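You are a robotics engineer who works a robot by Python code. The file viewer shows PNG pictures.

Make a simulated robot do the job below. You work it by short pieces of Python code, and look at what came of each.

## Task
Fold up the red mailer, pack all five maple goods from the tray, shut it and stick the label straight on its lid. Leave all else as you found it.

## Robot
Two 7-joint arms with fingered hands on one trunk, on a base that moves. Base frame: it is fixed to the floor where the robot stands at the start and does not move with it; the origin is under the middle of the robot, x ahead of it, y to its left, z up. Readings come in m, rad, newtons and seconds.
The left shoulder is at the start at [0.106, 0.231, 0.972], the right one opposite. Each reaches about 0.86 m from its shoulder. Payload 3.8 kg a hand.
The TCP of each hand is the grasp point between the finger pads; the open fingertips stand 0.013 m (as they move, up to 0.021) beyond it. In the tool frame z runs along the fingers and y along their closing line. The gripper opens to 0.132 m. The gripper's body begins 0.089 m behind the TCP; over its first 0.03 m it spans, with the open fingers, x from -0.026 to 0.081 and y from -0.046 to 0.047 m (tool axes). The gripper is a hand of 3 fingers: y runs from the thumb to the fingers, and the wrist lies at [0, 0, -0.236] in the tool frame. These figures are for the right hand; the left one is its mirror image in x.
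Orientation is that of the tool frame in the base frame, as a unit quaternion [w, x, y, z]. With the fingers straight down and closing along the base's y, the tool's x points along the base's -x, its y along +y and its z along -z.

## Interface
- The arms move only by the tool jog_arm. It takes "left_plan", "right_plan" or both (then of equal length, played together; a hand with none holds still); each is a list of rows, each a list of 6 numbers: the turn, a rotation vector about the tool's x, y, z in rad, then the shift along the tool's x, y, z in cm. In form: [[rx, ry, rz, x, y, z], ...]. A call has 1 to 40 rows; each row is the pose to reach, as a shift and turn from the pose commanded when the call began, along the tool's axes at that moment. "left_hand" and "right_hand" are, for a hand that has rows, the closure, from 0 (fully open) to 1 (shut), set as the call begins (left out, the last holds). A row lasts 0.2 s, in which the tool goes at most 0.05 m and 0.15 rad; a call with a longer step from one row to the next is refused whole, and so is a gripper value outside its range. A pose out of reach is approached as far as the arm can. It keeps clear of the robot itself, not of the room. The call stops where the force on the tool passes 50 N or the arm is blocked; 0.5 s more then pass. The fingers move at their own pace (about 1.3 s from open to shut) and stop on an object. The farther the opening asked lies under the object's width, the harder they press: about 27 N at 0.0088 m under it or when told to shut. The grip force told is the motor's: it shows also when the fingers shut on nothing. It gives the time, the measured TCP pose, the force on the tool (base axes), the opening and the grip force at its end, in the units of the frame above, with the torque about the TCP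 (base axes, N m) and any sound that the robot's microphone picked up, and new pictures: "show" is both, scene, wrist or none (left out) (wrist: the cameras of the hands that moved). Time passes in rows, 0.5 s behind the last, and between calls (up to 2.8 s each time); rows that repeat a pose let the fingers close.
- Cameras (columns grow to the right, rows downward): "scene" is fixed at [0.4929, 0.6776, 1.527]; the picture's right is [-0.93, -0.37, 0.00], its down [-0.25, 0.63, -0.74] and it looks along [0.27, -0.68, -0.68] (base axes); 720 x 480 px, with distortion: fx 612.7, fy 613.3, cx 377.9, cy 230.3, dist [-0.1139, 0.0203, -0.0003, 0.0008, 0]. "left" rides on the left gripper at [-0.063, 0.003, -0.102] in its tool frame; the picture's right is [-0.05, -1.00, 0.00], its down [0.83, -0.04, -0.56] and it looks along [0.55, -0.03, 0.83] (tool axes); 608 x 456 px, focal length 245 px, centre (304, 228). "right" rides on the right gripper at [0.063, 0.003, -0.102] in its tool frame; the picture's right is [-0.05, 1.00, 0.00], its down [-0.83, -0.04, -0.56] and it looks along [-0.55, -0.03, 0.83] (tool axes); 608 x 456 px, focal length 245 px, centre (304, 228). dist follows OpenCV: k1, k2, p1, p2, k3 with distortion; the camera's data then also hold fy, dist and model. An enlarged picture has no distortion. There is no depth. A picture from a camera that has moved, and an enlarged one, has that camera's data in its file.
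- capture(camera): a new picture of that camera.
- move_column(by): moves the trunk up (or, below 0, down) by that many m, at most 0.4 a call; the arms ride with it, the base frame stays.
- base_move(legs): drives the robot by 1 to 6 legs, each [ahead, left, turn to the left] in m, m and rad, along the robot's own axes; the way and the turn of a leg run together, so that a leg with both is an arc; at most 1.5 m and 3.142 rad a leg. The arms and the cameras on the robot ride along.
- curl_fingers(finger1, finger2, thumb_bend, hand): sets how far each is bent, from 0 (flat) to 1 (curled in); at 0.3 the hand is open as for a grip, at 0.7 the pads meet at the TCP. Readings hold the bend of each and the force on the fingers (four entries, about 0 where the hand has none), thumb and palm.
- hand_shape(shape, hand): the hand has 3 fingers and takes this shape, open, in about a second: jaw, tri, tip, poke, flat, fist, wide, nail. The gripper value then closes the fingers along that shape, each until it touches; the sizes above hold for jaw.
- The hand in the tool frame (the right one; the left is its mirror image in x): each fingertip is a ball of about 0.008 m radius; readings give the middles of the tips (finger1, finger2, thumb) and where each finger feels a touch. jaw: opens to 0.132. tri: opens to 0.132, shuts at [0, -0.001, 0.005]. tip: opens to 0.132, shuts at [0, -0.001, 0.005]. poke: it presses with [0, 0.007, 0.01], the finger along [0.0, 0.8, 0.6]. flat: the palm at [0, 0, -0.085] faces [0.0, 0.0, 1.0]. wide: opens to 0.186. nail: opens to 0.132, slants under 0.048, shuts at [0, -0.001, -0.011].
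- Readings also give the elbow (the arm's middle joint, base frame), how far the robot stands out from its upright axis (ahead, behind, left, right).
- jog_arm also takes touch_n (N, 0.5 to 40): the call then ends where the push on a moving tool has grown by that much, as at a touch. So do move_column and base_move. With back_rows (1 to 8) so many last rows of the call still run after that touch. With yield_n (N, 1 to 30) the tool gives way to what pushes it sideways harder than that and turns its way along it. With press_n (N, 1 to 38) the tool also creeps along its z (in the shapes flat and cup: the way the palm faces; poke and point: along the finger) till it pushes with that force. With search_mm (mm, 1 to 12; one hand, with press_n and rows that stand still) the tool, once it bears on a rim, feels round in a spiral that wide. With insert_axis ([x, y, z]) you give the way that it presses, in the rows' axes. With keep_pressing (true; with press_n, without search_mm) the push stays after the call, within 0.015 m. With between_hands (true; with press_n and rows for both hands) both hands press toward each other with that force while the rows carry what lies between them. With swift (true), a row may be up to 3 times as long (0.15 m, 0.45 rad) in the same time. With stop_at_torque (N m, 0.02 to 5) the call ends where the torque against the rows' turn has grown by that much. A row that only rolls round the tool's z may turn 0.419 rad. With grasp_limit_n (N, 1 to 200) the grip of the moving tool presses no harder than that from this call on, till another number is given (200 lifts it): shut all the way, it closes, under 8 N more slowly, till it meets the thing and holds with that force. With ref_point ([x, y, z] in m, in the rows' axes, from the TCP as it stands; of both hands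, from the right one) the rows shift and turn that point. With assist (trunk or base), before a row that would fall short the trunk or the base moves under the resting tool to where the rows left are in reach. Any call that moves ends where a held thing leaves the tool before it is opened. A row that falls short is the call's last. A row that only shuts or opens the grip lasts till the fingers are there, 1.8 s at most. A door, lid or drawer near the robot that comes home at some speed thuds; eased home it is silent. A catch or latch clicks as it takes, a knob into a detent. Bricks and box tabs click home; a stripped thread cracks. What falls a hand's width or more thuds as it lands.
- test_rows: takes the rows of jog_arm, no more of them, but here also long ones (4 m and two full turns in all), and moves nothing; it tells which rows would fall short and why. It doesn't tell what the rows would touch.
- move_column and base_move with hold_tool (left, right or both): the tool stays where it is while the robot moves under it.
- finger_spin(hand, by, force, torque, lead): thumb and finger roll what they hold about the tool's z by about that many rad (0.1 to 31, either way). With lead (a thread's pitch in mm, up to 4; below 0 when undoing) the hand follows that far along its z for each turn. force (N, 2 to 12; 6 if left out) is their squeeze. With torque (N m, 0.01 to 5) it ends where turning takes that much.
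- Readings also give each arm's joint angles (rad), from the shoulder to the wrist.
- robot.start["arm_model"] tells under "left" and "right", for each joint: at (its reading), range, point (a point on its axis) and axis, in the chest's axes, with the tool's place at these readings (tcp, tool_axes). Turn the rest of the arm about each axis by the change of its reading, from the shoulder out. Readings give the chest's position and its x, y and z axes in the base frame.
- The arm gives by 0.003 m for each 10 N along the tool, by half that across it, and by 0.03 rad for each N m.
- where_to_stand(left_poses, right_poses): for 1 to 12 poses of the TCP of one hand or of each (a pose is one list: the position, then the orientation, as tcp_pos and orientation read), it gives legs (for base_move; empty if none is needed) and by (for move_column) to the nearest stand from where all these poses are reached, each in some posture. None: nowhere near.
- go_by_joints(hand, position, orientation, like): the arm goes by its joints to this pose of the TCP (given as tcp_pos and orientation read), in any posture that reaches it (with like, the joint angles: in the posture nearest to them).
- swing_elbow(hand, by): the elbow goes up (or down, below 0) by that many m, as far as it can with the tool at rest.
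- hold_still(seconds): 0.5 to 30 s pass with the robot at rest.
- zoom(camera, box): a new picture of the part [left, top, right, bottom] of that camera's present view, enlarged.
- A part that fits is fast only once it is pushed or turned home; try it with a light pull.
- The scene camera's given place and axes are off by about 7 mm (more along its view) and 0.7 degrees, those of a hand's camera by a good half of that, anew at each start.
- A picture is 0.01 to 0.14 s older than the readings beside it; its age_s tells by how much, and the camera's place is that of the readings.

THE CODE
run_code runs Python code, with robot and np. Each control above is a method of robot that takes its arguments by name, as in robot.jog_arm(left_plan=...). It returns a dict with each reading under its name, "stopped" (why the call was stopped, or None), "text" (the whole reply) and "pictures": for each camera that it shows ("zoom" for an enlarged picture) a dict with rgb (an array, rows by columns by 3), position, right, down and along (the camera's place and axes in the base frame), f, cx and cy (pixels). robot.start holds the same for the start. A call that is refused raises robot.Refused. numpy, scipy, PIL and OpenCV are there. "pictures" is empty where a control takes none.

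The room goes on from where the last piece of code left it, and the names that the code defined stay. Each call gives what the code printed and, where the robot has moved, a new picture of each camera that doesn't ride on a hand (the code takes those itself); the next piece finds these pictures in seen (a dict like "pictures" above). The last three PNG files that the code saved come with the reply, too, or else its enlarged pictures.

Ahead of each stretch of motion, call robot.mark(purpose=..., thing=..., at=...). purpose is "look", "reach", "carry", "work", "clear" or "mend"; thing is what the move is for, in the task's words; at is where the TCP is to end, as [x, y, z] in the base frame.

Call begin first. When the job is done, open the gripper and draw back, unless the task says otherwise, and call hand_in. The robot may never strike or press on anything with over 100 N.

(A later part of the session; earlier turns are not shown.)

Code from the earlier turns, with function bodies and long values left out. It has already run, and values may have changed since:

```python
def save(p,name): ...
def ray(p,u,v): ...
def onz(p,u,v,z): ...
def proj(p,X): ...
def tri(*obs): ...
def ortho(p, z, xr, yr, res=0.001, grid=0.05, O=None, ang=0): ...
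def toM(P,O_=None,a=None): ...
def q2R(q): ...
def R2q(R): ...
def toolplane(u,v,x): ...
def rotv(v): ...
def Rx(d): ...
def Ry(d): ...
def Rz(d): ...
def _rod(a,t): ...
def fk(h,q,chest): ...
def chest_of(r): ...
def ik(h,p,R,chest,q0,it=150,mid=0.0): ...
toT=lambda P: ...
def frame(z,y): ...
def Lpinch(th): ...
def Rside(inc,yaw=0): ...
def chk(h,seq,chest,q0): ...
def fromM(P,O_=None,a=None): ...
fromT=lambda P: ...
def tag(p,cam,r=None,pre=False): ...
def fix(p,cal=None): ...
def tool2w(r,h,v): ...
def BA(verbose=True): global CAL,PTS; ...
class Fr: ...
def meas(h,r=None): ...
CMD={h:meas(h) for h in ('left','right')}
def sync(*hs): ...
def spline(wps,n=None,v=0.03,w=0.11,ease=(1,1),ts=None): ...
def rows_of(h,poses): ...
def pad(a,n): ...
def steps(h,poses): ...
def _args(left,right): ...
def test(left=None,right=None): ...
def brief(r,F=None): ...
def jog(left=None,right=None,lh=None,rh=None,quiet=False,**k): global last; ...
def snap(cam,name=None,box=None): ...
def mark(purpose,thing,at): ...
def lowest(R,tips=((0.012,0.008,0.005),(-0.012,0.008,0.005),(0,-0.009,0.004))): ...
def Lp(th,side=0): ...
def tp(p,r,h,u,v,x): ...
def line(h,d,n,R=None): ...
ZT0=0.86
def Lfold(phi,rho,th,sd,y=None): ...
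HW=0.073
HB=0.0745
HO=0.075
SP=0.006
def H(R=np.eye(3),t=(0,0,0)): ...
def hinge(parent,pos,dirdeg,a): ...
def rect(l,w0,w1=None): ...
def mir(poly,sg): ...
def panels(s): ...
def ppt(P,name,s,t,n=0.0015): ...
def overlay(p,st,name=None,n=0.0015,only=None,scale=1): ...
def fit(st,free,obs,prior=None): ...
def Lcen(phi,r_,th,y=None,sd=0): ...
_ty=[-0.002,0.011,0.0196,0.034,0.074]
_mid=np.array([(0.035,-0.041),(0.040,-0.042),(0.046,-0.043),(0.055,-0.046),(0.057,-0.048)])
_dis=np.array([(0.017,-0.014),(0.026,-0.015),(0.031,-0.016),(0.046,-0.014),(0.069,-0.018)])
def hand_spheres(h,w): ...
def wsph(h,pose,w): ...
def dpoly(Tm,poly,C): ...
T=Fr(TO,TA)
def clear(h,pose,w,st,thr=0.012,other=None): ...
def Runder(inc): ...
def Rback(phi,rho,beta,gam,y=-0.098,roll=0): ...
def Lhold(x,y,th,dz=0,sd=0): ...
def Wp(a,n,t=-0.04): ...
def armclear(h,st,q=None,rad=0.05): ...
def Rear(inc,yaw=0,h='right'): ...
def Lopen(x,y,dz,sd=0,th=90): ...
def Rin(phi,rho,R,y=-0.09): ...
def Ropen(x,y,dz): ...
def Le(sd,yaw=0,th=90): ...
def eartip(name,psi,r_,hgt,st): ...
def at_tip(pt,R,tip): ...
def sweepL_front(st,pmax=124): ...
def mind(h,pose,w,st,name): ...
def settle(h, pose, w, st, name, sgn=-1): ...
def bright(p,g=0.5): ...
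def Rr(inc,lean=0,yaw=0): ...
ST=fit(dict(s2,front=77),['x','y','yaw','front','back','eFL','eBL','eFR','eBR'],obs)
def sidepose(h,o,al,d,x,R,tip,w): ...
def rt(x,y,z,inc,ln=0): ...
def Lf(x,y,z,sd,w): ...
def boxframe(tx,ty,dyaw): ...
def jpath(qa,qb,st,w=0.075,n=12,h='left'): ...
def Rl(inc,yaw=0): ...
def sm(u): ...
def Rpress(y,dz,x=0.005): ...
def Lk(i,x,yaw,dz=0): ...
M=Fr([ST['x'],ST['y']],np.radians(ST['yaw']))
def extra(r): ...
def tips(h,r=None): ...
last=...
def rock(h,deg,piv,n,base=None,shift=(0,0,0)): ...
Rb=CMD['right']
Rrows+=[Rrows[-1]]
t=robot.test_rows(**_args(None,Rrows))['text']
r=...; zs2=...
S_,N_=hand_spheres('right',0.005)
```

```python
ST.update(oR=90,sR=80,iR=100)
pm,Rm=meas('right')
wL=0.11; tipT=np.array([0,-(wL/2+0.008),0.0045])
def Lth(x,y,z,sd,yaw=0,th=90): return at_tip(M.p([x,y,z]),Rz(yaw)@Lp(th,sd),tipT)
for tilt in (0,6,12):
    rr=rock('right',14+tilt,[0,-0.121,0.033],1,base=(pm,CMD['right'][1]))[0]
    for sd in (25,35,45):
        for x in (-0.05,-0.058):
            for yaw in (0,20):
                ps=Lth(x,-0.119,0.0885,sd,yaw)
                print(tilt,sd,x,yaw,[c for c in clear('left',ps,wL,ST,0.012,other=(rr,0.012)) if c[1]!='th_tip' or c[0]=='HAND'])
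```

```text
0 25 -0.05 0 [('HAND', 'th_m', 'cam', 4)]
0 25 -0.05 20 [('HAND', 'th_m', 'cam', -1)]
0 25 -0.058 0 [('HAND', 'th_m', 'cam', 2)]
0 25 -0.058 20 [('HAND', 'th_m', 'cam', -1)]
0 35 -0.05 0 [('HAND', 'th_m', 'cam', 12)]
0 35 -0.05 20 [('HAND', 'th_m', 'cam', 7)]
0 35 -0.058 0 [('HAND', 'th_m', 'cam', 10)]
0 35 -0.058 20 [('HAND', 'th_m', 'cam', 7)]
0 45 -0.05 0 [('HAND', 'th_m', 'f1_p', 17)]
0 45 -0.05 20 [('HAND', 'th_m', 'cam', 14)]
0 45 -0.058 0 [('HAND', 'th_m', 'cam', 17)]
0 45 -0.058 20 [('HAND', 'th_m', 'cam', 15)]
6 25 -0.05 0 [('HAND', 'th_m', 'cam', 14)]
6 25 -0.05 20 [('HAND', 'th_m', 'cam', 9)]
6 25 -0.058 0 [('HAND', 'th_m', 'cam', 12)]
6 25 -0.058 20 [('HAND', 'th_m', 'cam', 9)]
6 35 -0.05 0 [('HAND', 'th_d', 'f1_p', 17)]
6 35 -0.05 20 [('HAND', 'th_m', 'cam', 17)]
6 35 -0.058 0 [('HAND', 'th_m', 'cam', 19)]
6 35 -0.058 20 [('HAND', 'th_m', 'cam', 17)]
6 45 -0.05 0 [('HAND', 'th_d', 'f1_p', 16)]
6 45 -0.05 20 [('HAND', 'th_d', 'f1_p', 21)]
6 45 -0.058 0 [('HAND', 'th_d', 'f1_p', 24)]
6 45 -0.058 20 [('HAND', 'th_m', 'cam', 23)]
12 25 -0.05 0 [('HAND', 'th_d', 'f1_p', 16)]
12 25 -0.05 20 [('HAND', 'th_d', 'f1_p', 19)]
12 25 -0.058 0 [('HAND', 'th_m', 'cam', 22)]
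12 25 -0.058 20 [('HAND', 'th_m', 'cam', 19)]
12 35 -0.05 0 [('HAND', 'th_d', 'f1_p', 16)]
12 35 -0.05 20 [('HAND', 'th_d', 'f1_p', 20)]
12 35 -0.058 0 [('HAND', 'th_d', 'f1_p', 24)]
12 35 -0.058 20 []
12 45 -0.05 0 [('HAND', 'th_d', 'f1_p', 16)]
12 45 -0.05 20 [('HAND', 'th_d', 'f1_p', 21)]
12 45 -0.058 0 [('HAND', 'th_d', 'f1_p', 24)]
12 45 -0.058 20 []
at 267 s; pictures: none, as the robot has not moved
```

```python
hov=Lth(-0.052,-0.1185,0.096,30)
l0=CMD['left']; lm=meas('left')
wps=[l0,(lm[0]+np.array([0,0,0.012]),l0[1]),M.P([-0.008,0.122,0.10],Rl(90,-8)),M.P([-0.05,0.07,0.135],Rz(45)@Lp(90,10)),M.P([-0.10,-0.04,0.13],Rz(8)@Lp(90,25)),(hov[0]+M.R@np.array([0,0.012,0.014]),hov[1]),hov]
Lrows=[l0]+spline(wps,n=21,ts=[1,3,5.5,5,2.6,1.3],ease=(1,1))
rr=rock('right',20,[0,-0.121,0.033],1,base=(pm,CMD['right'][1]),shift=(0,0,-0.005))[0]
Rrows=pad(spline([CMD['right'],rr],n=10),len(Lrows))
print(steps('left',Lrows),steps('right',Rrows))
bad=[(i,c) for i in range(2,len(Lrows)) for c in clear('left',Lrows[i],wL,ST,0.006,other=(Rrows[i],0.012)) if c[0]!='HAND' or c[-1]<12]; print(bad)
t=robot.test_rows(**_args(Lrows,Rrows))['text']; print(t[:100])
if t.startswith('every') and not bad and steps('left',Lrows)[1]<0.149:
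    mark('mend','mailer right spine',hov[0])
    r=jog(Lrows,Rrows,lh=1-wL/0.132,grasp_limit_n=9)
    print(r['right_finger forces'],tips('right'),tips('left'))
    pL=snap('left'); overlay(bright(pL,0.6),ST,'z1.png',n=-0.0015,only=['sR','oR','front','iR'])
    zs2=snap('scene',None,[405,70,535,165]); save(bright(zs2,0.6),'z2.png')
    pR=snap('right'); save(bright(pR,0.6),'z3.png')
```

```text
(np.float64(0.028867214893231748), 0.14764595861866764) (np.float64(0.0009635834117494878), 0.04231120545845716)
[]
every row is in reach
left fingertips at the last pose, as now bent (base frame): [[0.586, -0.352, 0
t 272.3 stopped: None [('heard', 'click, click, click, click')]
  left at [-0.115  -0.1176  0.1001] z [ 0.   -0.5  -0.87] off cmd mm [ 0.  -1.3  0.2] F [ 0.1 -0.3  0.5] T [ 0.01 -0.01 -0.01] w 0.1127 g 0.0 q [ 2.32  0.5  -1.7   1.96 -1.51  0.62  2.06]
  right at [-0.0025 -0.1287  0.0291] z [ 0.01  0.12 -0.99] off cmd mm [-1.1 -1.9  0.7] F [0.9 0.5 0.7] T [ 0.01 -0.    0.  ] w 0.0107 g 9.3 q [ 1.37  1.17 -0.96  2.    1.54 -1.52 -0.54]
  >> ["left joints allow a turn about the tool's z of: [5.061, -3.142]", "right joints allow a turn about the tool's z of: [3.491, -2.443]", 'heard: click, click, click, click']
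[2.7, 3.4, 0.0, 0.0, 6.2, 0.0] [[-0.0142, -0.1105, 0.0272], [0.0097, -0.1115, 0.0272], [-0.0022, -0.1327, 0.0255]] [[-0.1778, -0.1097, 0.0885], [-0.1784, -0.1305, 0.1007], [-0.0512, -0.1199, 0.0962]]
at 272 s; pictures: scene, z1.png, z2.png, z3.png
```

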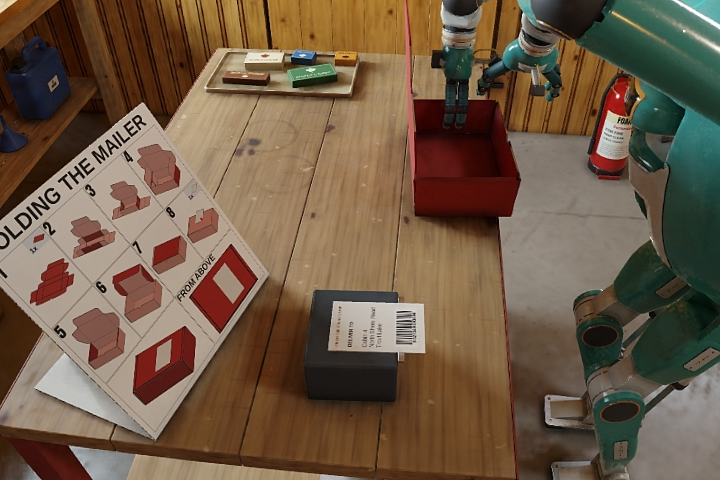

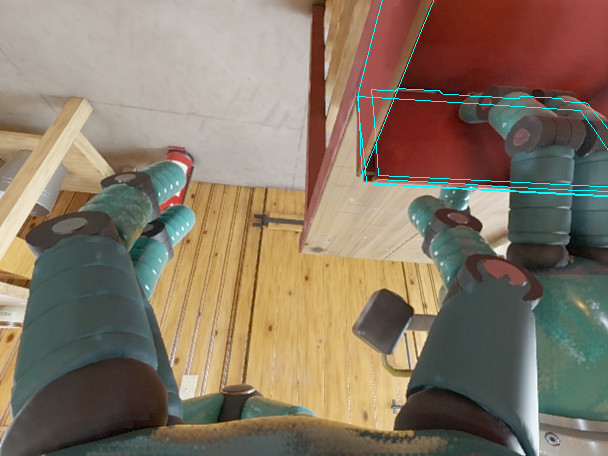

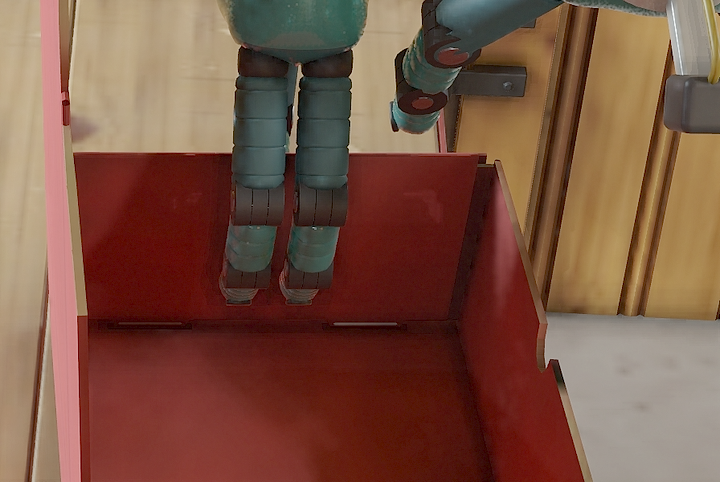

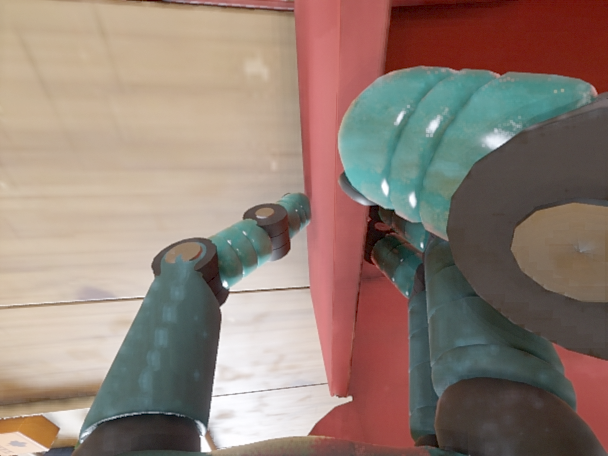

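```python
zs2=snap('scene',None,[410,118,450,148]); save(bright(zs2,0.5),'z1.png')
zs3=snap('scene',None,[455,118,495,148]); save(bright(zs3,0.5),'z2.png')
zs=snap('scene',None,[400,150,540,230]); overlay(bright(zs,0.55),ST,'z3.png',n=-0.0015,only=['oL','sL','front','base'])
```

```text
at 272 s; pictures: z1.png, z2.png, z3.png
```

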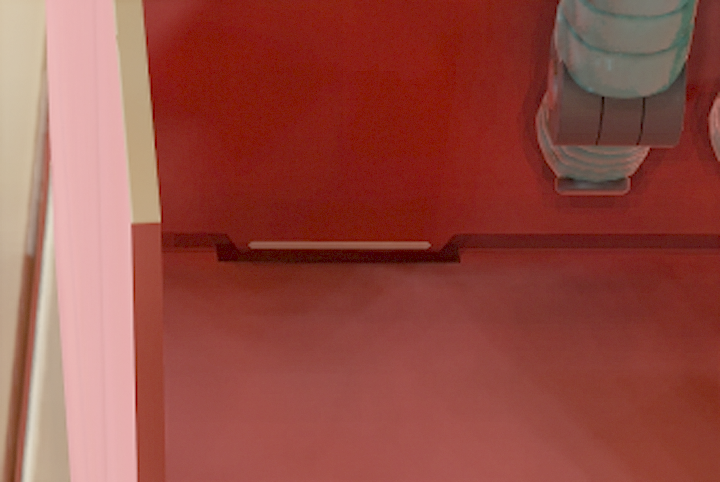

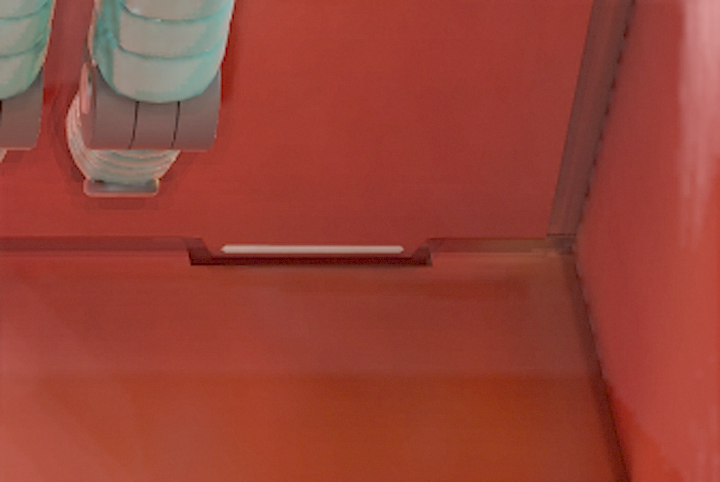

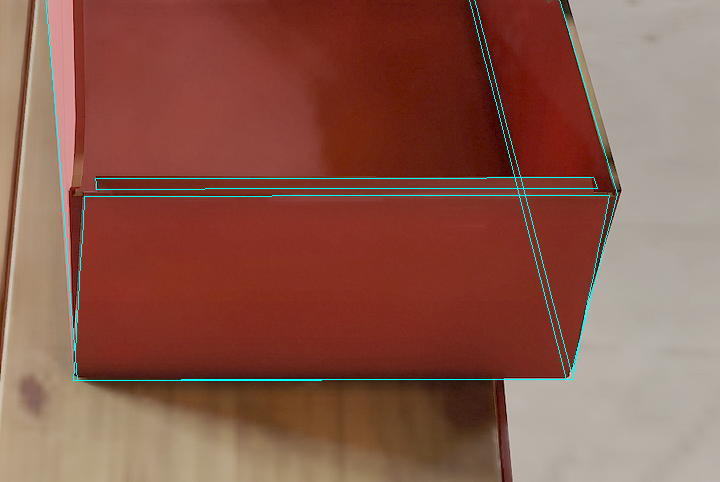

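```python
Lrows=line('left',M.R@np.array([0,0.0,-0.024]),7)
mark('mend','mailer right spine',Lrows[-1][0])
r=jog(Lrows,None,touch_n=20)
print(r['left_finger forces'],tips('left'),r['right_finger forces'],tips('right'))
zs2=snap('scene',None,[410,118,450,148]); save(bright(zs2,0.5),'z1.png')
zs2=snap('scene',None,[405,70,535,165]); save(bright(zs2,0.6),'z2.png')
pR=snap('right'); save(bright(pR,0.6),'z3.png')
```

```text
t 274.4 stopped: stopped in row 7 (left hand): the force on the tool changed by as much as was asked; the commanded pose now lies on the row's line, as far along as the tool got []
  left at [-0.1151 -0.1185  0.0863] z [ 0.03 -0.51 -0.86] off cmd mm [0. 0. 0.] F [-0.2  0.7  0.1] T [-0.01 -0.04 -0.05] w 0.1109 g 0.1 q [ 2.32  0.48 -1.74  1.97 -1.63  0.58  2.15]
  right at [-0.0017 -0.1274  0.0299] z [ 0.01  0.12 -0.99] off cmd mm [-0.2 -0.6  1.5] F [-0.2  1.2  0.6] T [ 0.01  0.04 -0.01] w 0.0106 g 9.0 q [ 1.36  1.17 -0.96  2.    1.54 -1.52 -0.54]
  >> ["left joints allow a turn about the tool's z of: [5.061, -0.873]", "stopped in row 7 (left hand): the force on the tool changed by as much as was asked; the commanded pose now lies on the row's line, as far along as the tool got"]
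[0.1, 0.0, 0.0, 0.1, 0.7, 0.0] [[-0.1774, -0.1098, 0.0723], [-0.1787, -0.1303, 0.0849], [-0.0515, -0.1222, 0.0839]] [3.5, 3.7, 0.1, 0.0, 6.2, 0.0] [[-0.0135, -0.1093, 0.028], [0.0105, -0.1102, 0.028], [-0.0014, -0.1314, 0.0263]]
at 274 s; pictures: scene, z1.png, z2.png, z3.png
```

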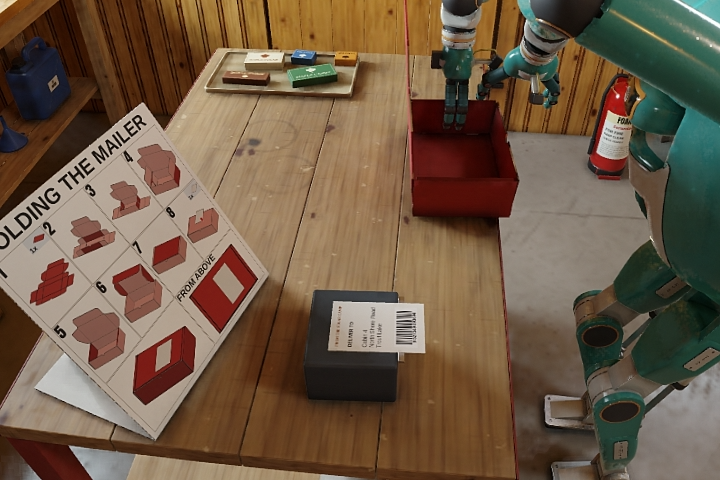

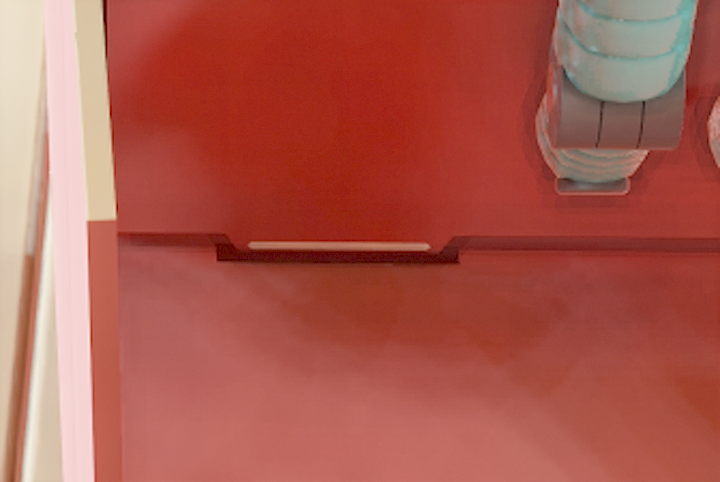

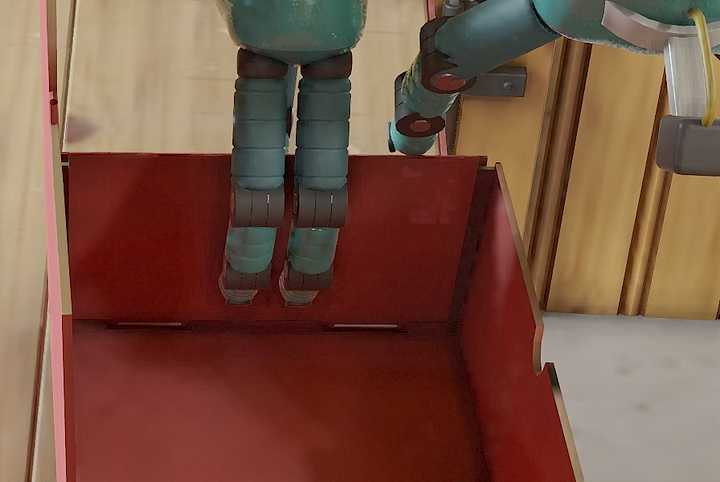

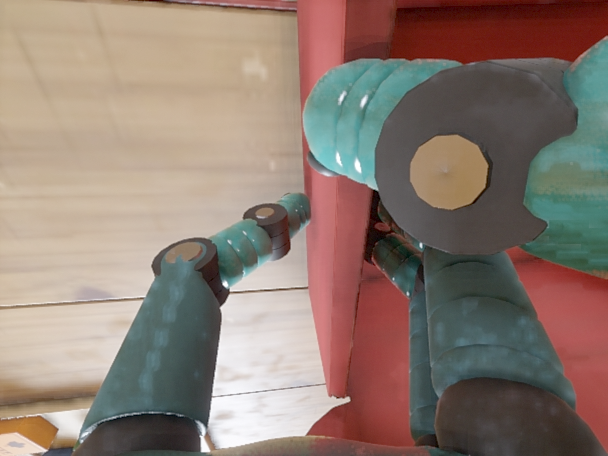

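```python
zs=snap('scene',None,[395,80,545,230]); overlay(bright(zs,0.6),ST,'z1.png',n=0.0015,only=['oL','sL','front','base','back','lid','sR','slot'])
pL=snap('left'); overlay(bright(pL,0.6),ST,'z2.png',n=-0.0015,only=['sR','oR','front','iR'])
zl=snap('left',None,[370,55,470,130]); save(bright(zl,0.45),'z3.png')
```

```text
at 274 s; pictures: z1.png, z2.png, z3.png
```

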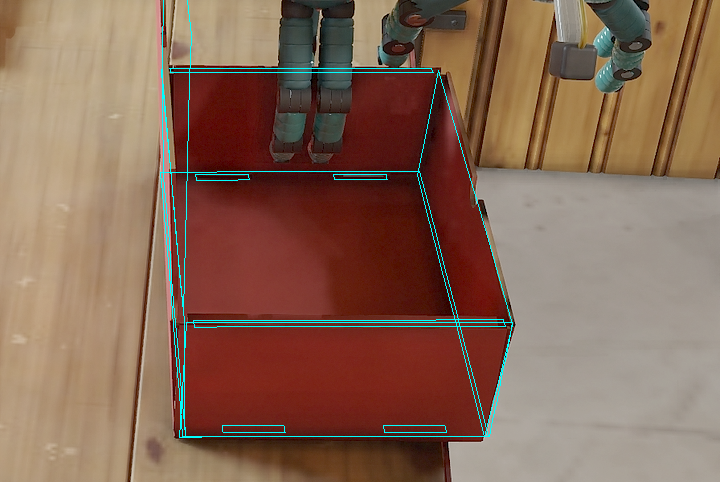

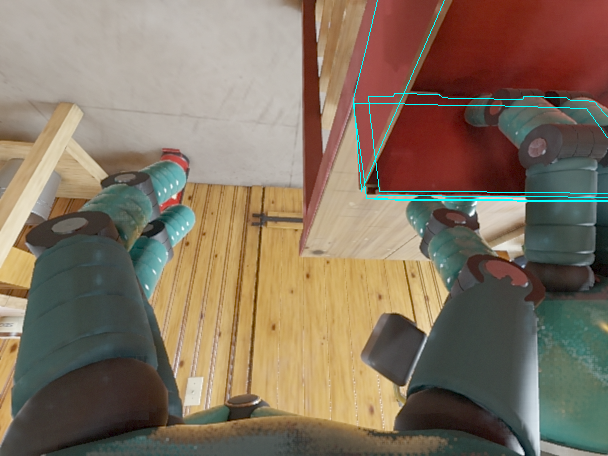

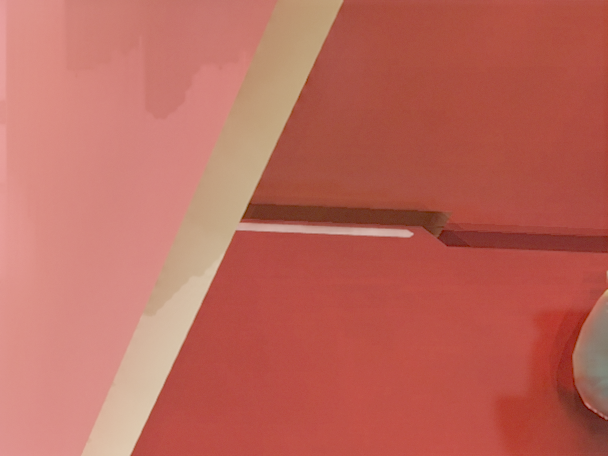

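```python
zs3=snap('scene',None,[458,124,486,143]); save(bright(zs3,0.5),'z1.png')
zl3=snap('left',None,[420,80,460,110]); save(bright(zl3,0.45),'z2.png')
zs4=snap('scene',None,[400,165,445,195]); save(bright(zs4,0.55),'z3.png')
```

```text
at 274 s; pictures: z1.png, z2.png, z3.png
```

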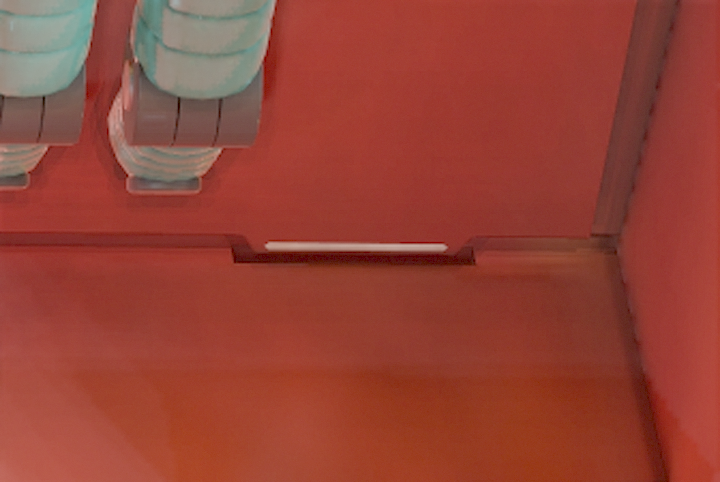

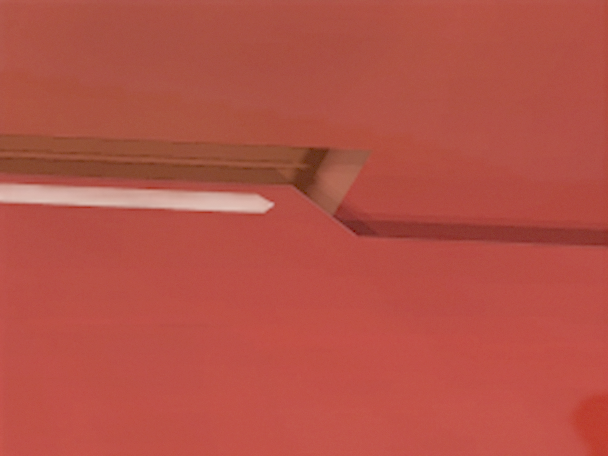

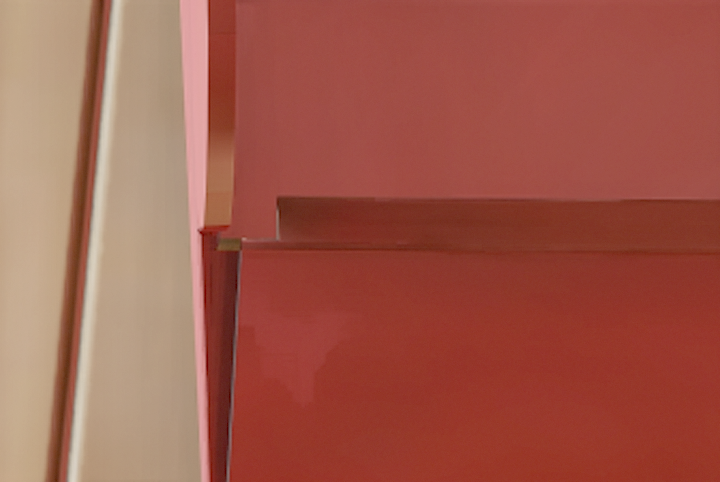

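```python
def rel_tri(pa,a0,a1,pb,b0,b1):
    A=[];B=[]
    for p,u0,u1 in ((pa,a0,a1),(pb,b0,b1)):
        q=fix(p); X0=onz(q,*u0,ZT0+0.003); d=ray(q,*u1); d=d[1] if isinstance(d,tuple) else d; d=d/np.linalg.norm(d)
        Pm=np.eye(3)-np.outer(d,d); A.append(Pm); B.append(Pm@(q['position']-X0)); print('  dir',np.round(M.R.T@d,2),np.round(M.inv(X0),4))
    x=np.linalg.lstsq(np.vstack(A),np.concatenate(B),rcond=None)[0]; return np.round(1000*M.R.T@x,2)
print('tab corner',rel_tri(zs3,(234,262),(255,253),zl3,(372,151),(292,184)))
print('tab root',rel_tri(zs3,(234,262),(243,235),zl3,(372,151),(358,236)))
print('nub end',rel_tri(zs3,(234,262),(264,245),zl3,(372,151),(274,205)))
q=fix(zs4)
for sL in (60,75,90,105):
    P=panels(dict(ST,sL=sL,iL=180-sL)); 
    pts=[proj(q,ppt(P,pn,a,-0.077,-0.0015))[0][1] for pn,a in (('oL',HO),('sL',0),('sL',SP),('iL',0))]; print(sL,np.round(pts),round(pts[0]-min(pts)))
```

```text
  dir [-0.15 -0.82 -0.55] [-0.0264 -0.1154  0.003 ]
  dir [ 0.46 -0.51 -0.73] [-0.0252 -0.1135  0.003 ]
tab corner [-2.94 -1.09  0.69]
  dir [-0.15 -0.83 -0.54] [-0.0264 -0.1154  0.003 ]
  dir [ 0.47 -0.51 -0.72] [-0.0252 -0.1135  0.003 ]
tab root [-0.96 -1.1   3.69]
  dir [-0.15 -0.83 -0.54] [-0.0264 -0.1154  0.003 ]
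  dir [ 0.46 -0.51 -0.73] [-0.0252 -0.1135  0.003 ]
nub end [-4.03 -1.1   2.  ]
60 [254. 241. 190. 187.] 67
75 [254. 238. 194. 194.] 60
90 [254. 235. 202. 204.] 52
105 [254. 233. 212. 217.] 42
at 274 s; pictures: none, as the robot has not moved
```

```python
sync('left')
p,R=CMD['left']; d0=M.R@np.array([0.003,0.005,0.003])
Lrows=[(p+d0*0.6,R),(p+d0,R)]+[(p+d0+np.array([0,0,-0.0205*k/6]),R) for k in range(1,7)]; Lrows+=[Lrows[-1]]
r=jog(Lrows,None)
print(r['left_finger forces'],tips('left'),r['right_finger forces'],tips('right'))
zs3=snap('scene',None,[458,124,486,143]); save(bright(zs3,0.5),'z1.png')
zs2=snap('scene',None,[405,70,535,165]); save(bright(zs2,0.6),'z2.png')
pR=snap('right'); save(bright(pR,0.6),'z3.png')
```

```text
t 276.7 stopped: None []
  left at [-0.1119 -0.118   0.082 ] z [ 0.05 -0.53 -0.85] off cmd mm [ 0.2 -4.5 13.2] F [-3.5 -4.1 21.6] T [-0.12 -1.49 -0.31] w 0.111 g 0.0 q [ 2.31  0.47 -1.76  1.99 -1.75  0.57  2.21]
  right at [-0.002  -0.1274  0.0299] z [ 0.01  0.12 -0.99] off cmd mm [-0.5 -0.6  1.5] F [2.7 2.2 0.3] T [-0.01  0.03 -0.01] w 0.0106 g 8.8 q [ 1.36  1.17 -0.97  2.    1.53 -1.52 -0.54]
  >> ["left joints allow a turn about the tool's z of: [6.283, -0.873]"]
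[0.1, 0.1, 0.1, 0.0, 22.4, 0.1] [[-0.1733, -0.1087, 0.0651], [-0.1756, -0.129, 0.078], [-0.0455, -0.1214, 0.0849]] [3.5, 3.7, 0.0, 0.1, 6.1, 0.0] [[-0.0137, -0.1092, 0.028], [0.0102, -0.1102, 0.028], [-0.0017, -0.1314, 0.0263]]
at 277 s; pictures: scene, z1.png, z2.png, z3.png
```

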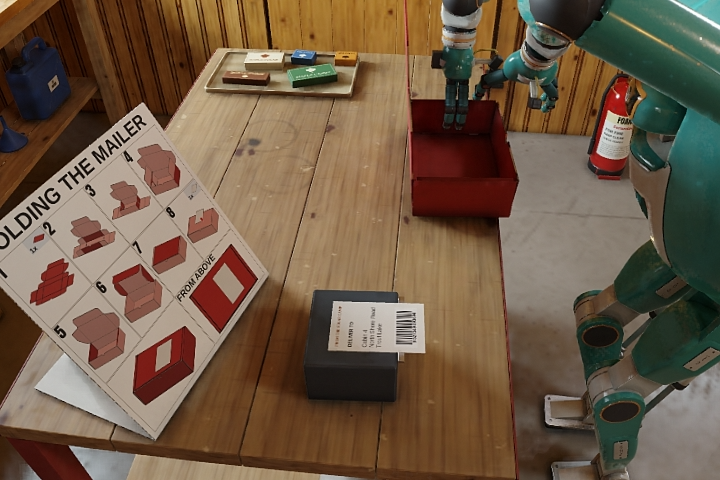

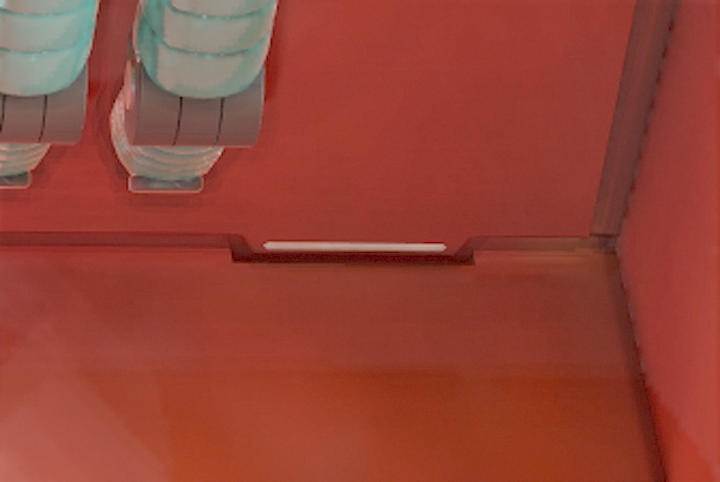

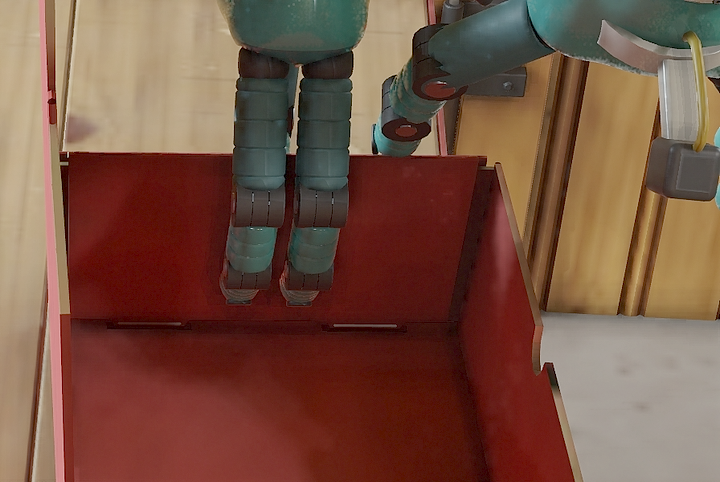

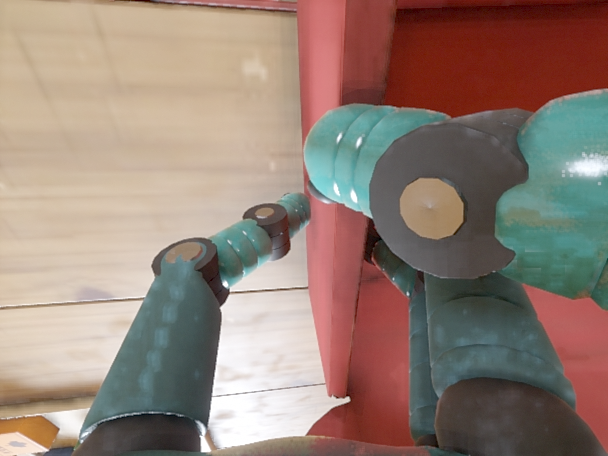

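```python
p,Rm=meas('left'); tt=np.array(last['left_touch'][2]); tc=np.array(last['left_fingertips'][2])
print('contact',np.round(M.inv(p+Rm@tt),4),'dir',np.round(M.R.T@Rm@(tt-tc)*1000,1))
zr=snap('right',None,[305,370,375,422]); save(bright(zr,0.6),'z1.png')
zl=snap('left',None,[345,160,425,220]); save(bright(zl,0.5),'z2.png')
zs=snap('scene',None,[395,80,545,230]); save(bright(zs,0.6),'z3.png')
```

```text
contact [-0.0403 -0.1213  0.077 ] dir [ 5.3  0.1 -7.9]
at 277 s; pictures: z1.png, z2.png, z3.png
```

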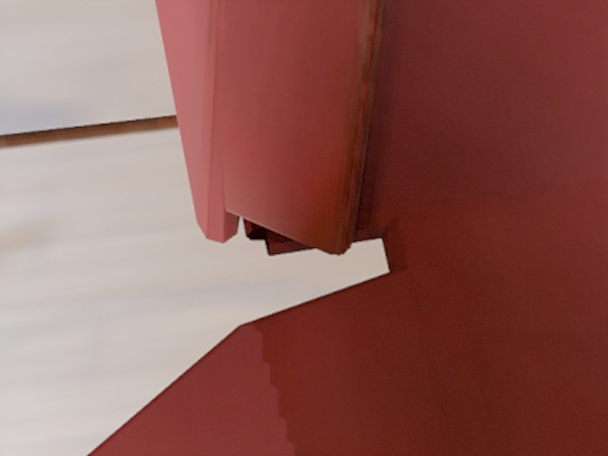

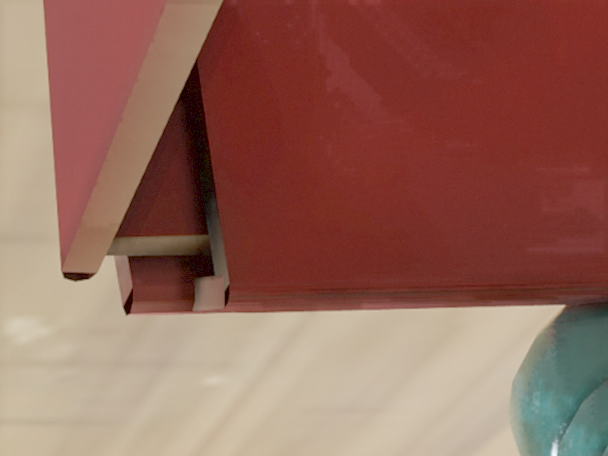

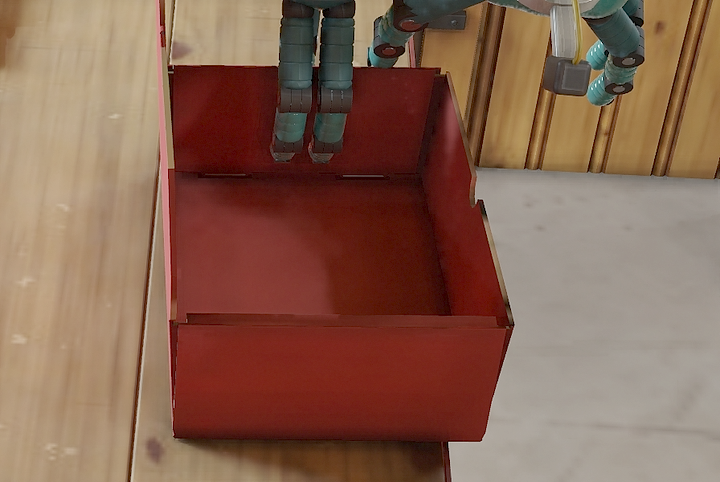

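```python
obs=[(zs,174,438,'oL',0,-0.0808,-0.0015),(zs,482,441,'oL',0,0.0808,-0.0015),(zs,178,324,'oL',HO,-0.0808,-0.0015),(zs,506,327,'oL',HO,0.0808,-0.0015),
(zs,511,324,'front',HW,-0.1218,0),(zs,172,321,'back',HB,0.1205,0),(zs,447,73,'front',HW,0.1218,0),(zs,440,68,'oR',HO,-0.0808,-0.0015),
(zs,341,180,'base',-0.0260,-0.1147,0.0015),(zs,389,180,'base',-0.0583,-0.1147,0.0015),(zs,199,178,'base',0.0583,-0.1147,0.0015),(zs,250,178,'base',0.026,-0.1147,0.0015),
(zl,78,275,'front',HW,0.1218,0),(zl,128,313,'oR',HO,-0.0808,-0.0015),(zr,215,242,'oR',HO,0.0808,0)]
s=fit(ST,['x','y','yaw','front','back','oR','oL'],obs)
ST.update(s); M=Fr([ST['x'],ST['y']],np.radians(ST['yaw'])); print('T',np.round(T.inv(M.O),4),np.degrees(M.a-T.a))
print('contact',np.round(M.inv(p+Rm@tt),4),tips('right'))
for sR in (60,75,90):
    P=panels(dict(ST,sR=sR,iR=180-sR))
    for nm,z,e in (('zr',zr,1),('zl',zl,-1)):
        q=fix(z); o=proj(q,ppt(P,'oR',HO,e*0.0808,-0.0015))[0]
        print(sR,nm,np.round(o),[(pn,a,np.round(proj(q,ppt(P,pn,a,e*0.077,-0.0015))[0]-o).tolist()) for pn,a in (('sR',0),('sR',SP),('iR',0))])
overlay(bright(zr,0.6),dict(ST,sR=75,iR=105),'z1.png',n=-0.0015,only=['oR','sR','iR','back','eBR']); overlay(bright(zl,0.5),dict(ST,sR=75,iR=105),'z2.png',n=-0.0015,only=['oR','sR','iR','front','eFR'])
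```

```text
{'x': 0.6741, 'y': -0.2013, 'yaw': 20.3, 'front': 86.4, 'back': 86.8, 'oR': 90.7, 'oL': 90.0} res mm [-1.2 -0.   0.5  0.4  0.1 -0.2 -0.1  0.2 -0.1  1.5 -0.  -1.1 -0.5 -0.6  0.3 -0.8 -3.   0.   0.2  0.4 -0.6  0.3  0.6  0.6 -0.6  1.8 -1.   2.2  1.2 -0.1]
T [ 0.0675 -0.5696  0.    ] 4.05699799019826
contact [-0.0395 -0.1215  0.077 ] [[-0.0132, -0.1089, 0.028], [0.0107, -0.1094, 0.028], [-0.0008, -0.1308, 0.0263]]
60 zr [207. 244.] [('sR', 0, [19.0, -5.0]), ('sR', 0.006, [122.0, 39.0]), ('iR', 0, [155.0, 6.0])]
60 zl [114. 344.] [('sR', 0, [61.0, 9.0]), ('sR', 0.006, [91.0, 9.0]), ('iR', 0, [98.0, -27.0])]
75 zr [207. 244.] [('sR', 0, [26.0, -4.0]), ('sR', 0.006, [133.0, 10.0]), ('iR', 0, [158.0, -24.0])]
75 zl [114. 344.] [('sR', 0, [63.0, 9.0]), ('sR', 0.006, [92.0, -16.0]), ('iR', 0, [96.0, -51.0])]
90 zr [207. 244.] [('sR', 0, [33.0, -4.0]), ('sR', 0.006, [136.0, -21.0]), ('iR', 0, [154.0, -55.0])]
90 zl [114. 344.] [('sR', 0, [65.0, 6.0]), ('sR', 0.006, [90.0, -41.0]), ('iR', 0, [93.0, -74.0])]
at 277 s; pictures: z1.png, z2.png
```

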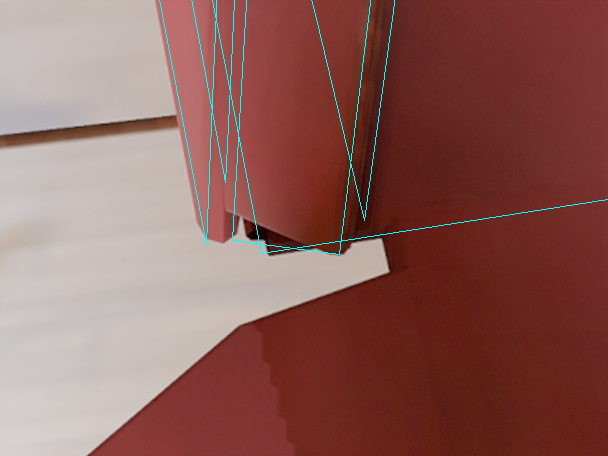

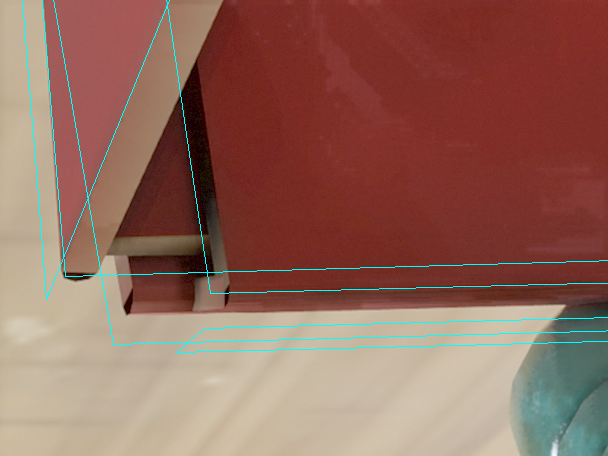

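```python
zr2=snap('right',None,[280,30,440,215]); save(bright(zr2,0.6),'z1.png')
pR=snap('right'); q=fix(pR); print(np.round(M.inv(q['position']),4))
for z in (0.084,0.086,0.088): print(z,np.round(M.inv(onz(q,349,150,ZT0+z)),4))
for uv in ((345,90),(365,90),(386,90),(335,260),(360,260)):
    print(uv,[np.round(M.inv(onz(q,*uv,ZT0+z))[:2],4) for z in (0.076,0.079)])
```

```text
[-0.061  -0.1377  0.1292]
0.084 [-0.0467 -0.1242  0.084 ]
0.086 [-0.0473 -0.1248  0.086 ]
0.088 [-0.048  -0.1254  0.088 ]
(345, 90) [array([-0.0559, -0.1234]), array([-0.0562, -0.1242])]
(365, 90) [array([-0.0558, -0.1193]), array([-0.056 , -0.1204])]
(386, 90) [array([-0.0555, -0.115 ]), array([-0.0558, -0.1163])]
(335, 260) [array([-0.0119, -0.1239]), array([-0.0147, -0.1246])]
(360, 260) [array([-0.0108, -0.1162]), array([-0.0136, -0.1174])]
at 277 s; pictures: z1.png
```

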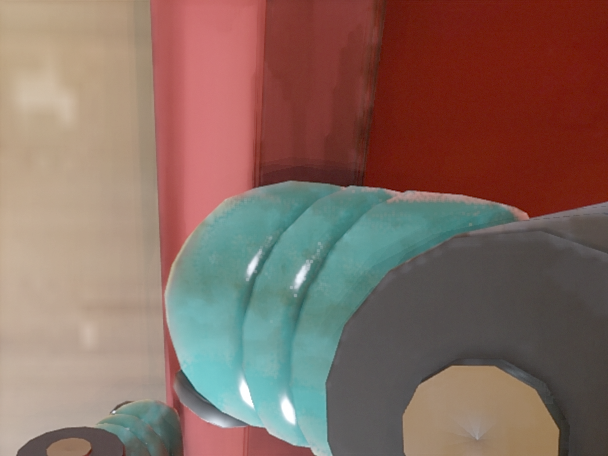

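```python
p,R=CMD['left']
def dm(x,y,z): return M.R@np.array([x,y,z])
off=[(0,0,0.009),(0,0.001,0.018),(0,0.004,0.022),(0,0.004,0.019),(0,0.004,0.015),(0,0.0047,0.011),(0,0.0054,0.007),(0,0.0061,0.003),(0,0.0068,-0.001),(0,0.0072,-0.004),(0,0.0072,-0.004)]
Lrows=[(p+dm(*o),R) for o in off]
r=jog(Lrows,None,lh=1-0.114/0.132)
print(r['left_finger forces'],tips('left'),r['right_finger forces'],tips('right'))
zs3=snap('scene',None,[458,124,486,143]); save(bright(zs3,0.5),'z1.png')
zr=snap('right',None,[305,370,375,422]); save(bright(zr,0.6),'z2.png')
pR=snap('right'); save(bright(pR,0.6),'z3.png')
```

```text
t 279.3 stopped: None []
  left at [-0.1119 -0.1086  0.0658] z [ 0.04 -0.51 -0.86] off cmd mm [-0.3 -0.5  1. ] F [-0.5  1.2  1. ] T [ 0.01 -0.    0.13] w 0.1152 g 0.1 q [ 2.29  0.48 -1.78  2.   -1.73  0.56  2.21]
  right at [-0.0006 -0.1267  0.0309] z [ 0.01  0.11 -0.99] off cmd mm [-0.1 -0.5  2.5] F [-0.6 -2.5  0.9] T [-0.05  0.01  0.06] w 0.0103 g 8.9 q [ 1.37  1.18 -0.96  2.    1.54 -1.52 -0.54]
  >> ["left joints allow a turn about the tool's z of: [6.283, -0.873]"]
[0.0, 0.0, 0.1, 0.1, 1.4, 0.0] [[-0.1766, -0.1019, 0.0529], [-0.1769, -0.1229, 0.0657], [-0.0466, -0.1105, 0.0636]] [2.3, 3.8, 0.0, 0.0, 8.1, 0.0] [[-0.0128, -0.1102, 0.029], [0.0106, -0.1097, 0.0298], [0.0, -0.1309, 0.0268]]
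at 279 s; pictures: scene, z1.png, z2.png, z3.png
```

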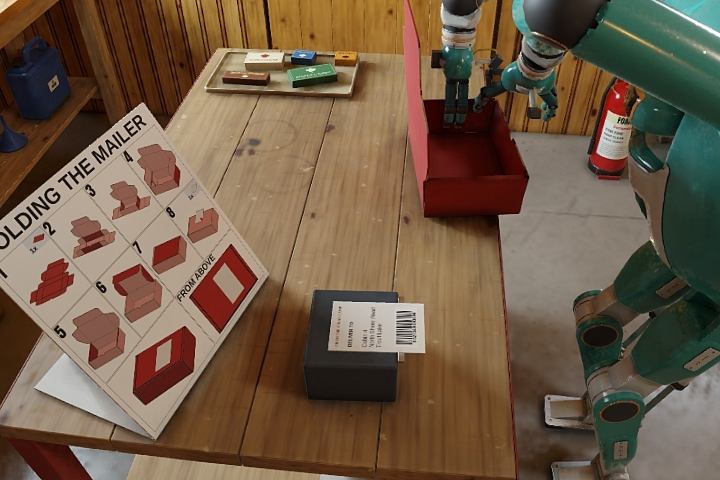

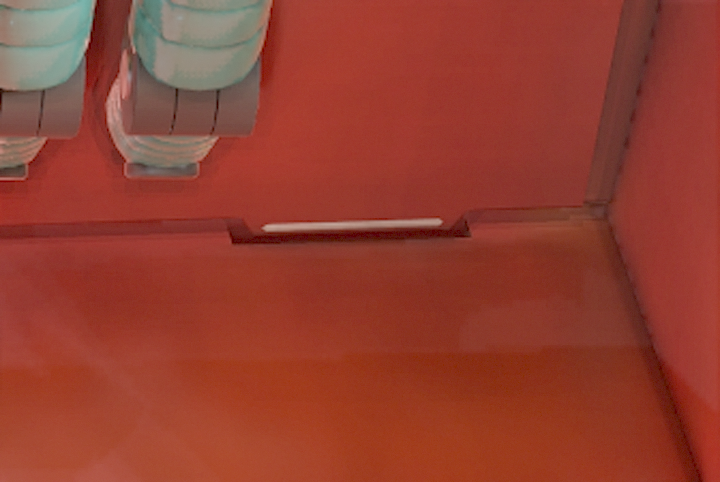

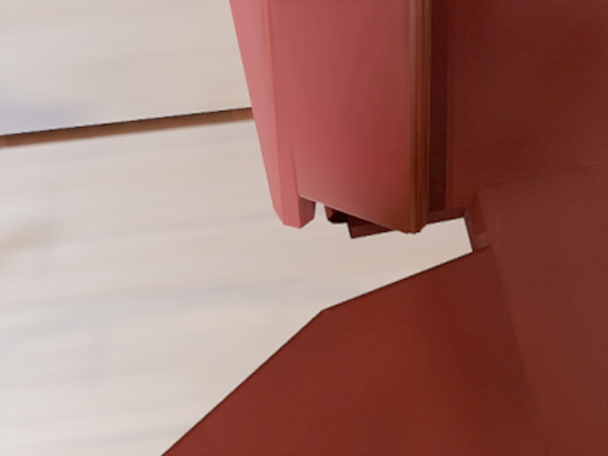

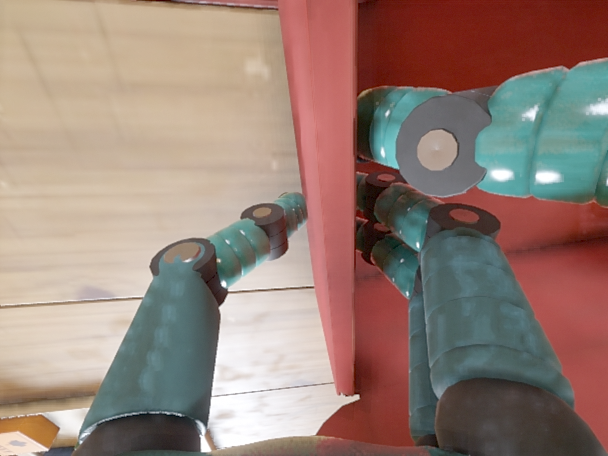

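```python
zs=snap('scene',None,[395,80,545,230]); save(bright(zs,0.6),'z3.png')
print(_ty,_mid,_dis)
print(last['left_touch'],last['left_fingertips'])
```

```text
[-0.002, 0.011, 0.0196, 0.034, 0.074] [[ 0.032 -0.041]
 [ 0.038 -0.042]
 [ 0.046 -0.043]
 [ 0.055 -0.046]
 [ 0.057 -0.048]] [[ 0.0165 -0.0115]
 [ 0.026  -0.013 ]
 [ 0.031  -0.016 ]
 [ 0.046  -0.014 ]
 [ 0.069  -0.018 ]]
[None, None, [0.0055, -0.0729, 0.0135]] [[-0.0119, 0.0651, 0.0051], [0.0127, 0.0652, 0.0048], [0.0, -0.0651, 0.0054]]
at 279 s; pictures: z3.png
```

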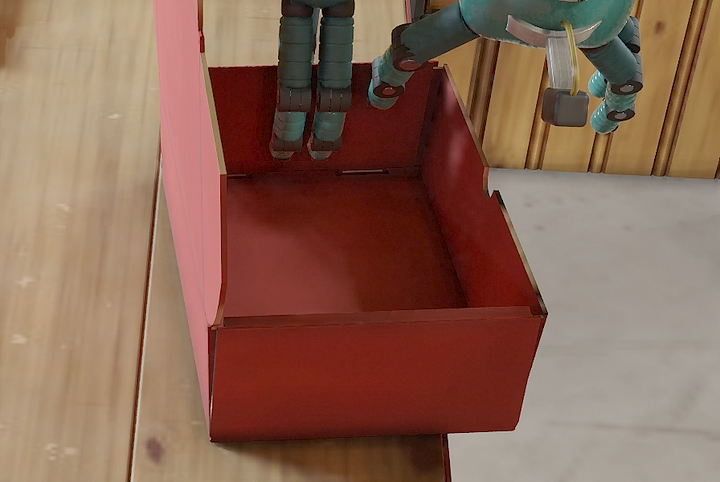

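```python
obs=[(zs,211,442,'oL',0,-0.0808,-0.0015),(zs,515,430,'oL',0,0.0808,-0.0015),(zs,218,329,'oL',HO,-0.0808,-0.0015),(zs,540,317,'oL',HO,0.0808,-0.0015),
(zs,545,315,'front',HW,-0.1218,0),(zs,211,326,'back',HB,0.1205,0),(zs,445,66,'front',HW,0.1218,0),(zs,341,175,'base',-0.0260,-0.1147,0.0015),(zs,389,173,'base',-0.0583,-0.1147,0.0015)]
s=fit(ST,['x','y','yaw','front','back'],obs)
ST.update(s); ST.update(sR=62,iR=118,sL=88,iL=92); M=Fr([ST['x'],ST['y']],np.radians(ST['yaw'])); print('T',np.round(T.inv(M.O),4),np.degrees(M.a-T.a)); brief(last); print(tips('right'),tips('left'))
pm,Rm=meas('right')
for tilt in (8,12):
    rr=rock('right',tilt,[0,-0.121,0.028],1,base=(pm,CMD['right'][1]))[0]; rr2=(rr[0]+[0,0,-0.007],rr[1])
    print('tilt',6+tilt,[c for c in clear('right',rr2,0.012,ST,0.006) if 'tip' not in c[1] and '_d' not in c[1]])
    for sd in (0,6,12):
        for th in (85,95):
            for x in (-0.046,-0.052):
                ps=Lth(x,-0.118,0.087,sd,0,th)
                print('  ',sd,th,x,[c for c in clear('left',ps,wL,ST,0.012,other=(rr2,0.012)) if c[1]!='th_tip' or c[0]=='HAND'])
```

```text
{'x': 0.6658, 'y': -0.2073, 'yaw': 24.6, 'front': 86.5, 'back': 86.8} res mm [-0.9  0.1  1.   0.4 -0.1 -0.7  0.6 -0.2  0.1  0.4 -0.1 -1.4 -0.1 -1.  -2.1  0.6  0.5  0.9]
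T [ 0.0579 -0.573   0.    ] 8.33922362576749
t 279.3 stopped: None []
  left at [-0.1096 -0.098   0.0658] z [ 0.   -0.51 -0.86] off cmd mm [-0.4 -0.5  1. ] F [-0.4  1.2  1. ] T [ 0.01 -0.    0.13] w 0.1152 g 0.1 q [ 2.29  0.48 -1.78  2.   -1.73  0.56  2.21]
  right at [-0.0001 -0.1243  0.0309] z [ 0.02  0.11 -0.99] off cmd mm [-0.1 -0.5  2.5] F [-0.8 -2.5  0.9] T [-0.05  0.01  0.06] w 0.0103 g 8.9 q [ 1.37  1.18 -0.96  2.    1.54 -1.52 -0.54]
[[-0.011, -0.1069, 0.029], [0.0124, -0.1082, 0.0298], [0.0003, -0.1285, 0.0268]] [[-0.1737, -0.0864, 0.0529], [-0.1756, -0.1073, 0.0657], [-0.0447, -0.1047, 0.0636]]
tilt 14 [('sR', 'f2_p', 5)]
   0 85 -0.046 [('HAND', 'th_m', 'cam', 3)]
   0 85 -0.052 [('HAND', 'th_m', 'cam', 2)]
   0 95 -0.046 [('HAND', 'th_m', 'cam', 7)]
   0 95 -0.052 [('HAND', 'th_m', 'cam', 4)]
   6 85 -0.046 [('HAND', 'th_m', 'cam', 8)]
   6 85 -0.052 [('HAND', 'th_m', 'cam', 6)]
   6 95 -0.046 [('HAND', 'th_m', 'cam', 11)]
   6 95 -0.052 [('HAND', 'th_m', 'cam', 8)]
   12 85 -0.046 [('HAND', 'th_m', 'cam', 12)]
   12 85 -0.052 [('HAND', 'th_m', 'cam', 11)]
   12 95 -0.046 [('HAND', 'th_d', 'f1_p', 13)]
   12 95 -0.052 [('HAND', 'th_m', 'cam', 12)]
tilt 18 [('sR', 'f2_p', 2)]
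   0 85 -0.046 [('HAND', 'th_m', 'cam', 11)]
   0 85 -0.052 [('HAND', 'th_m', 'cam', 9)]
   0 95 -0.046 [('HAND', 'th_d', 'f1_p', 13)]
   0 95 -0.052 [('HAND', 'th_m', 'cam', 11)]
   6 85 -0.046 [('HAND', 'th_m', 'cam', 15)]
   6 85 -0.052 [('HAND', 'th_m', 'cam', 14)]
   6 95 -0.046 [('HAND', 'th_d', 'f1_p', 13)]
   6 95 -0.052 [('HAND', 'th_m', 'cam', 15)]
   12 85 -0.046 [('HAND', 'th_d', 'f1_p', 17)]
   12 85 -0.052 [('HAND', 'th_m', 'cam', 18)]
   12 95 -0.046 [('HAND', 'th_d', 'f1_p', 13)]
   12 95 -0.052 [('HAND', 'th_d', 'f1_p', 19)]
at 279 s; pictures: none, as the robot has not moved
```

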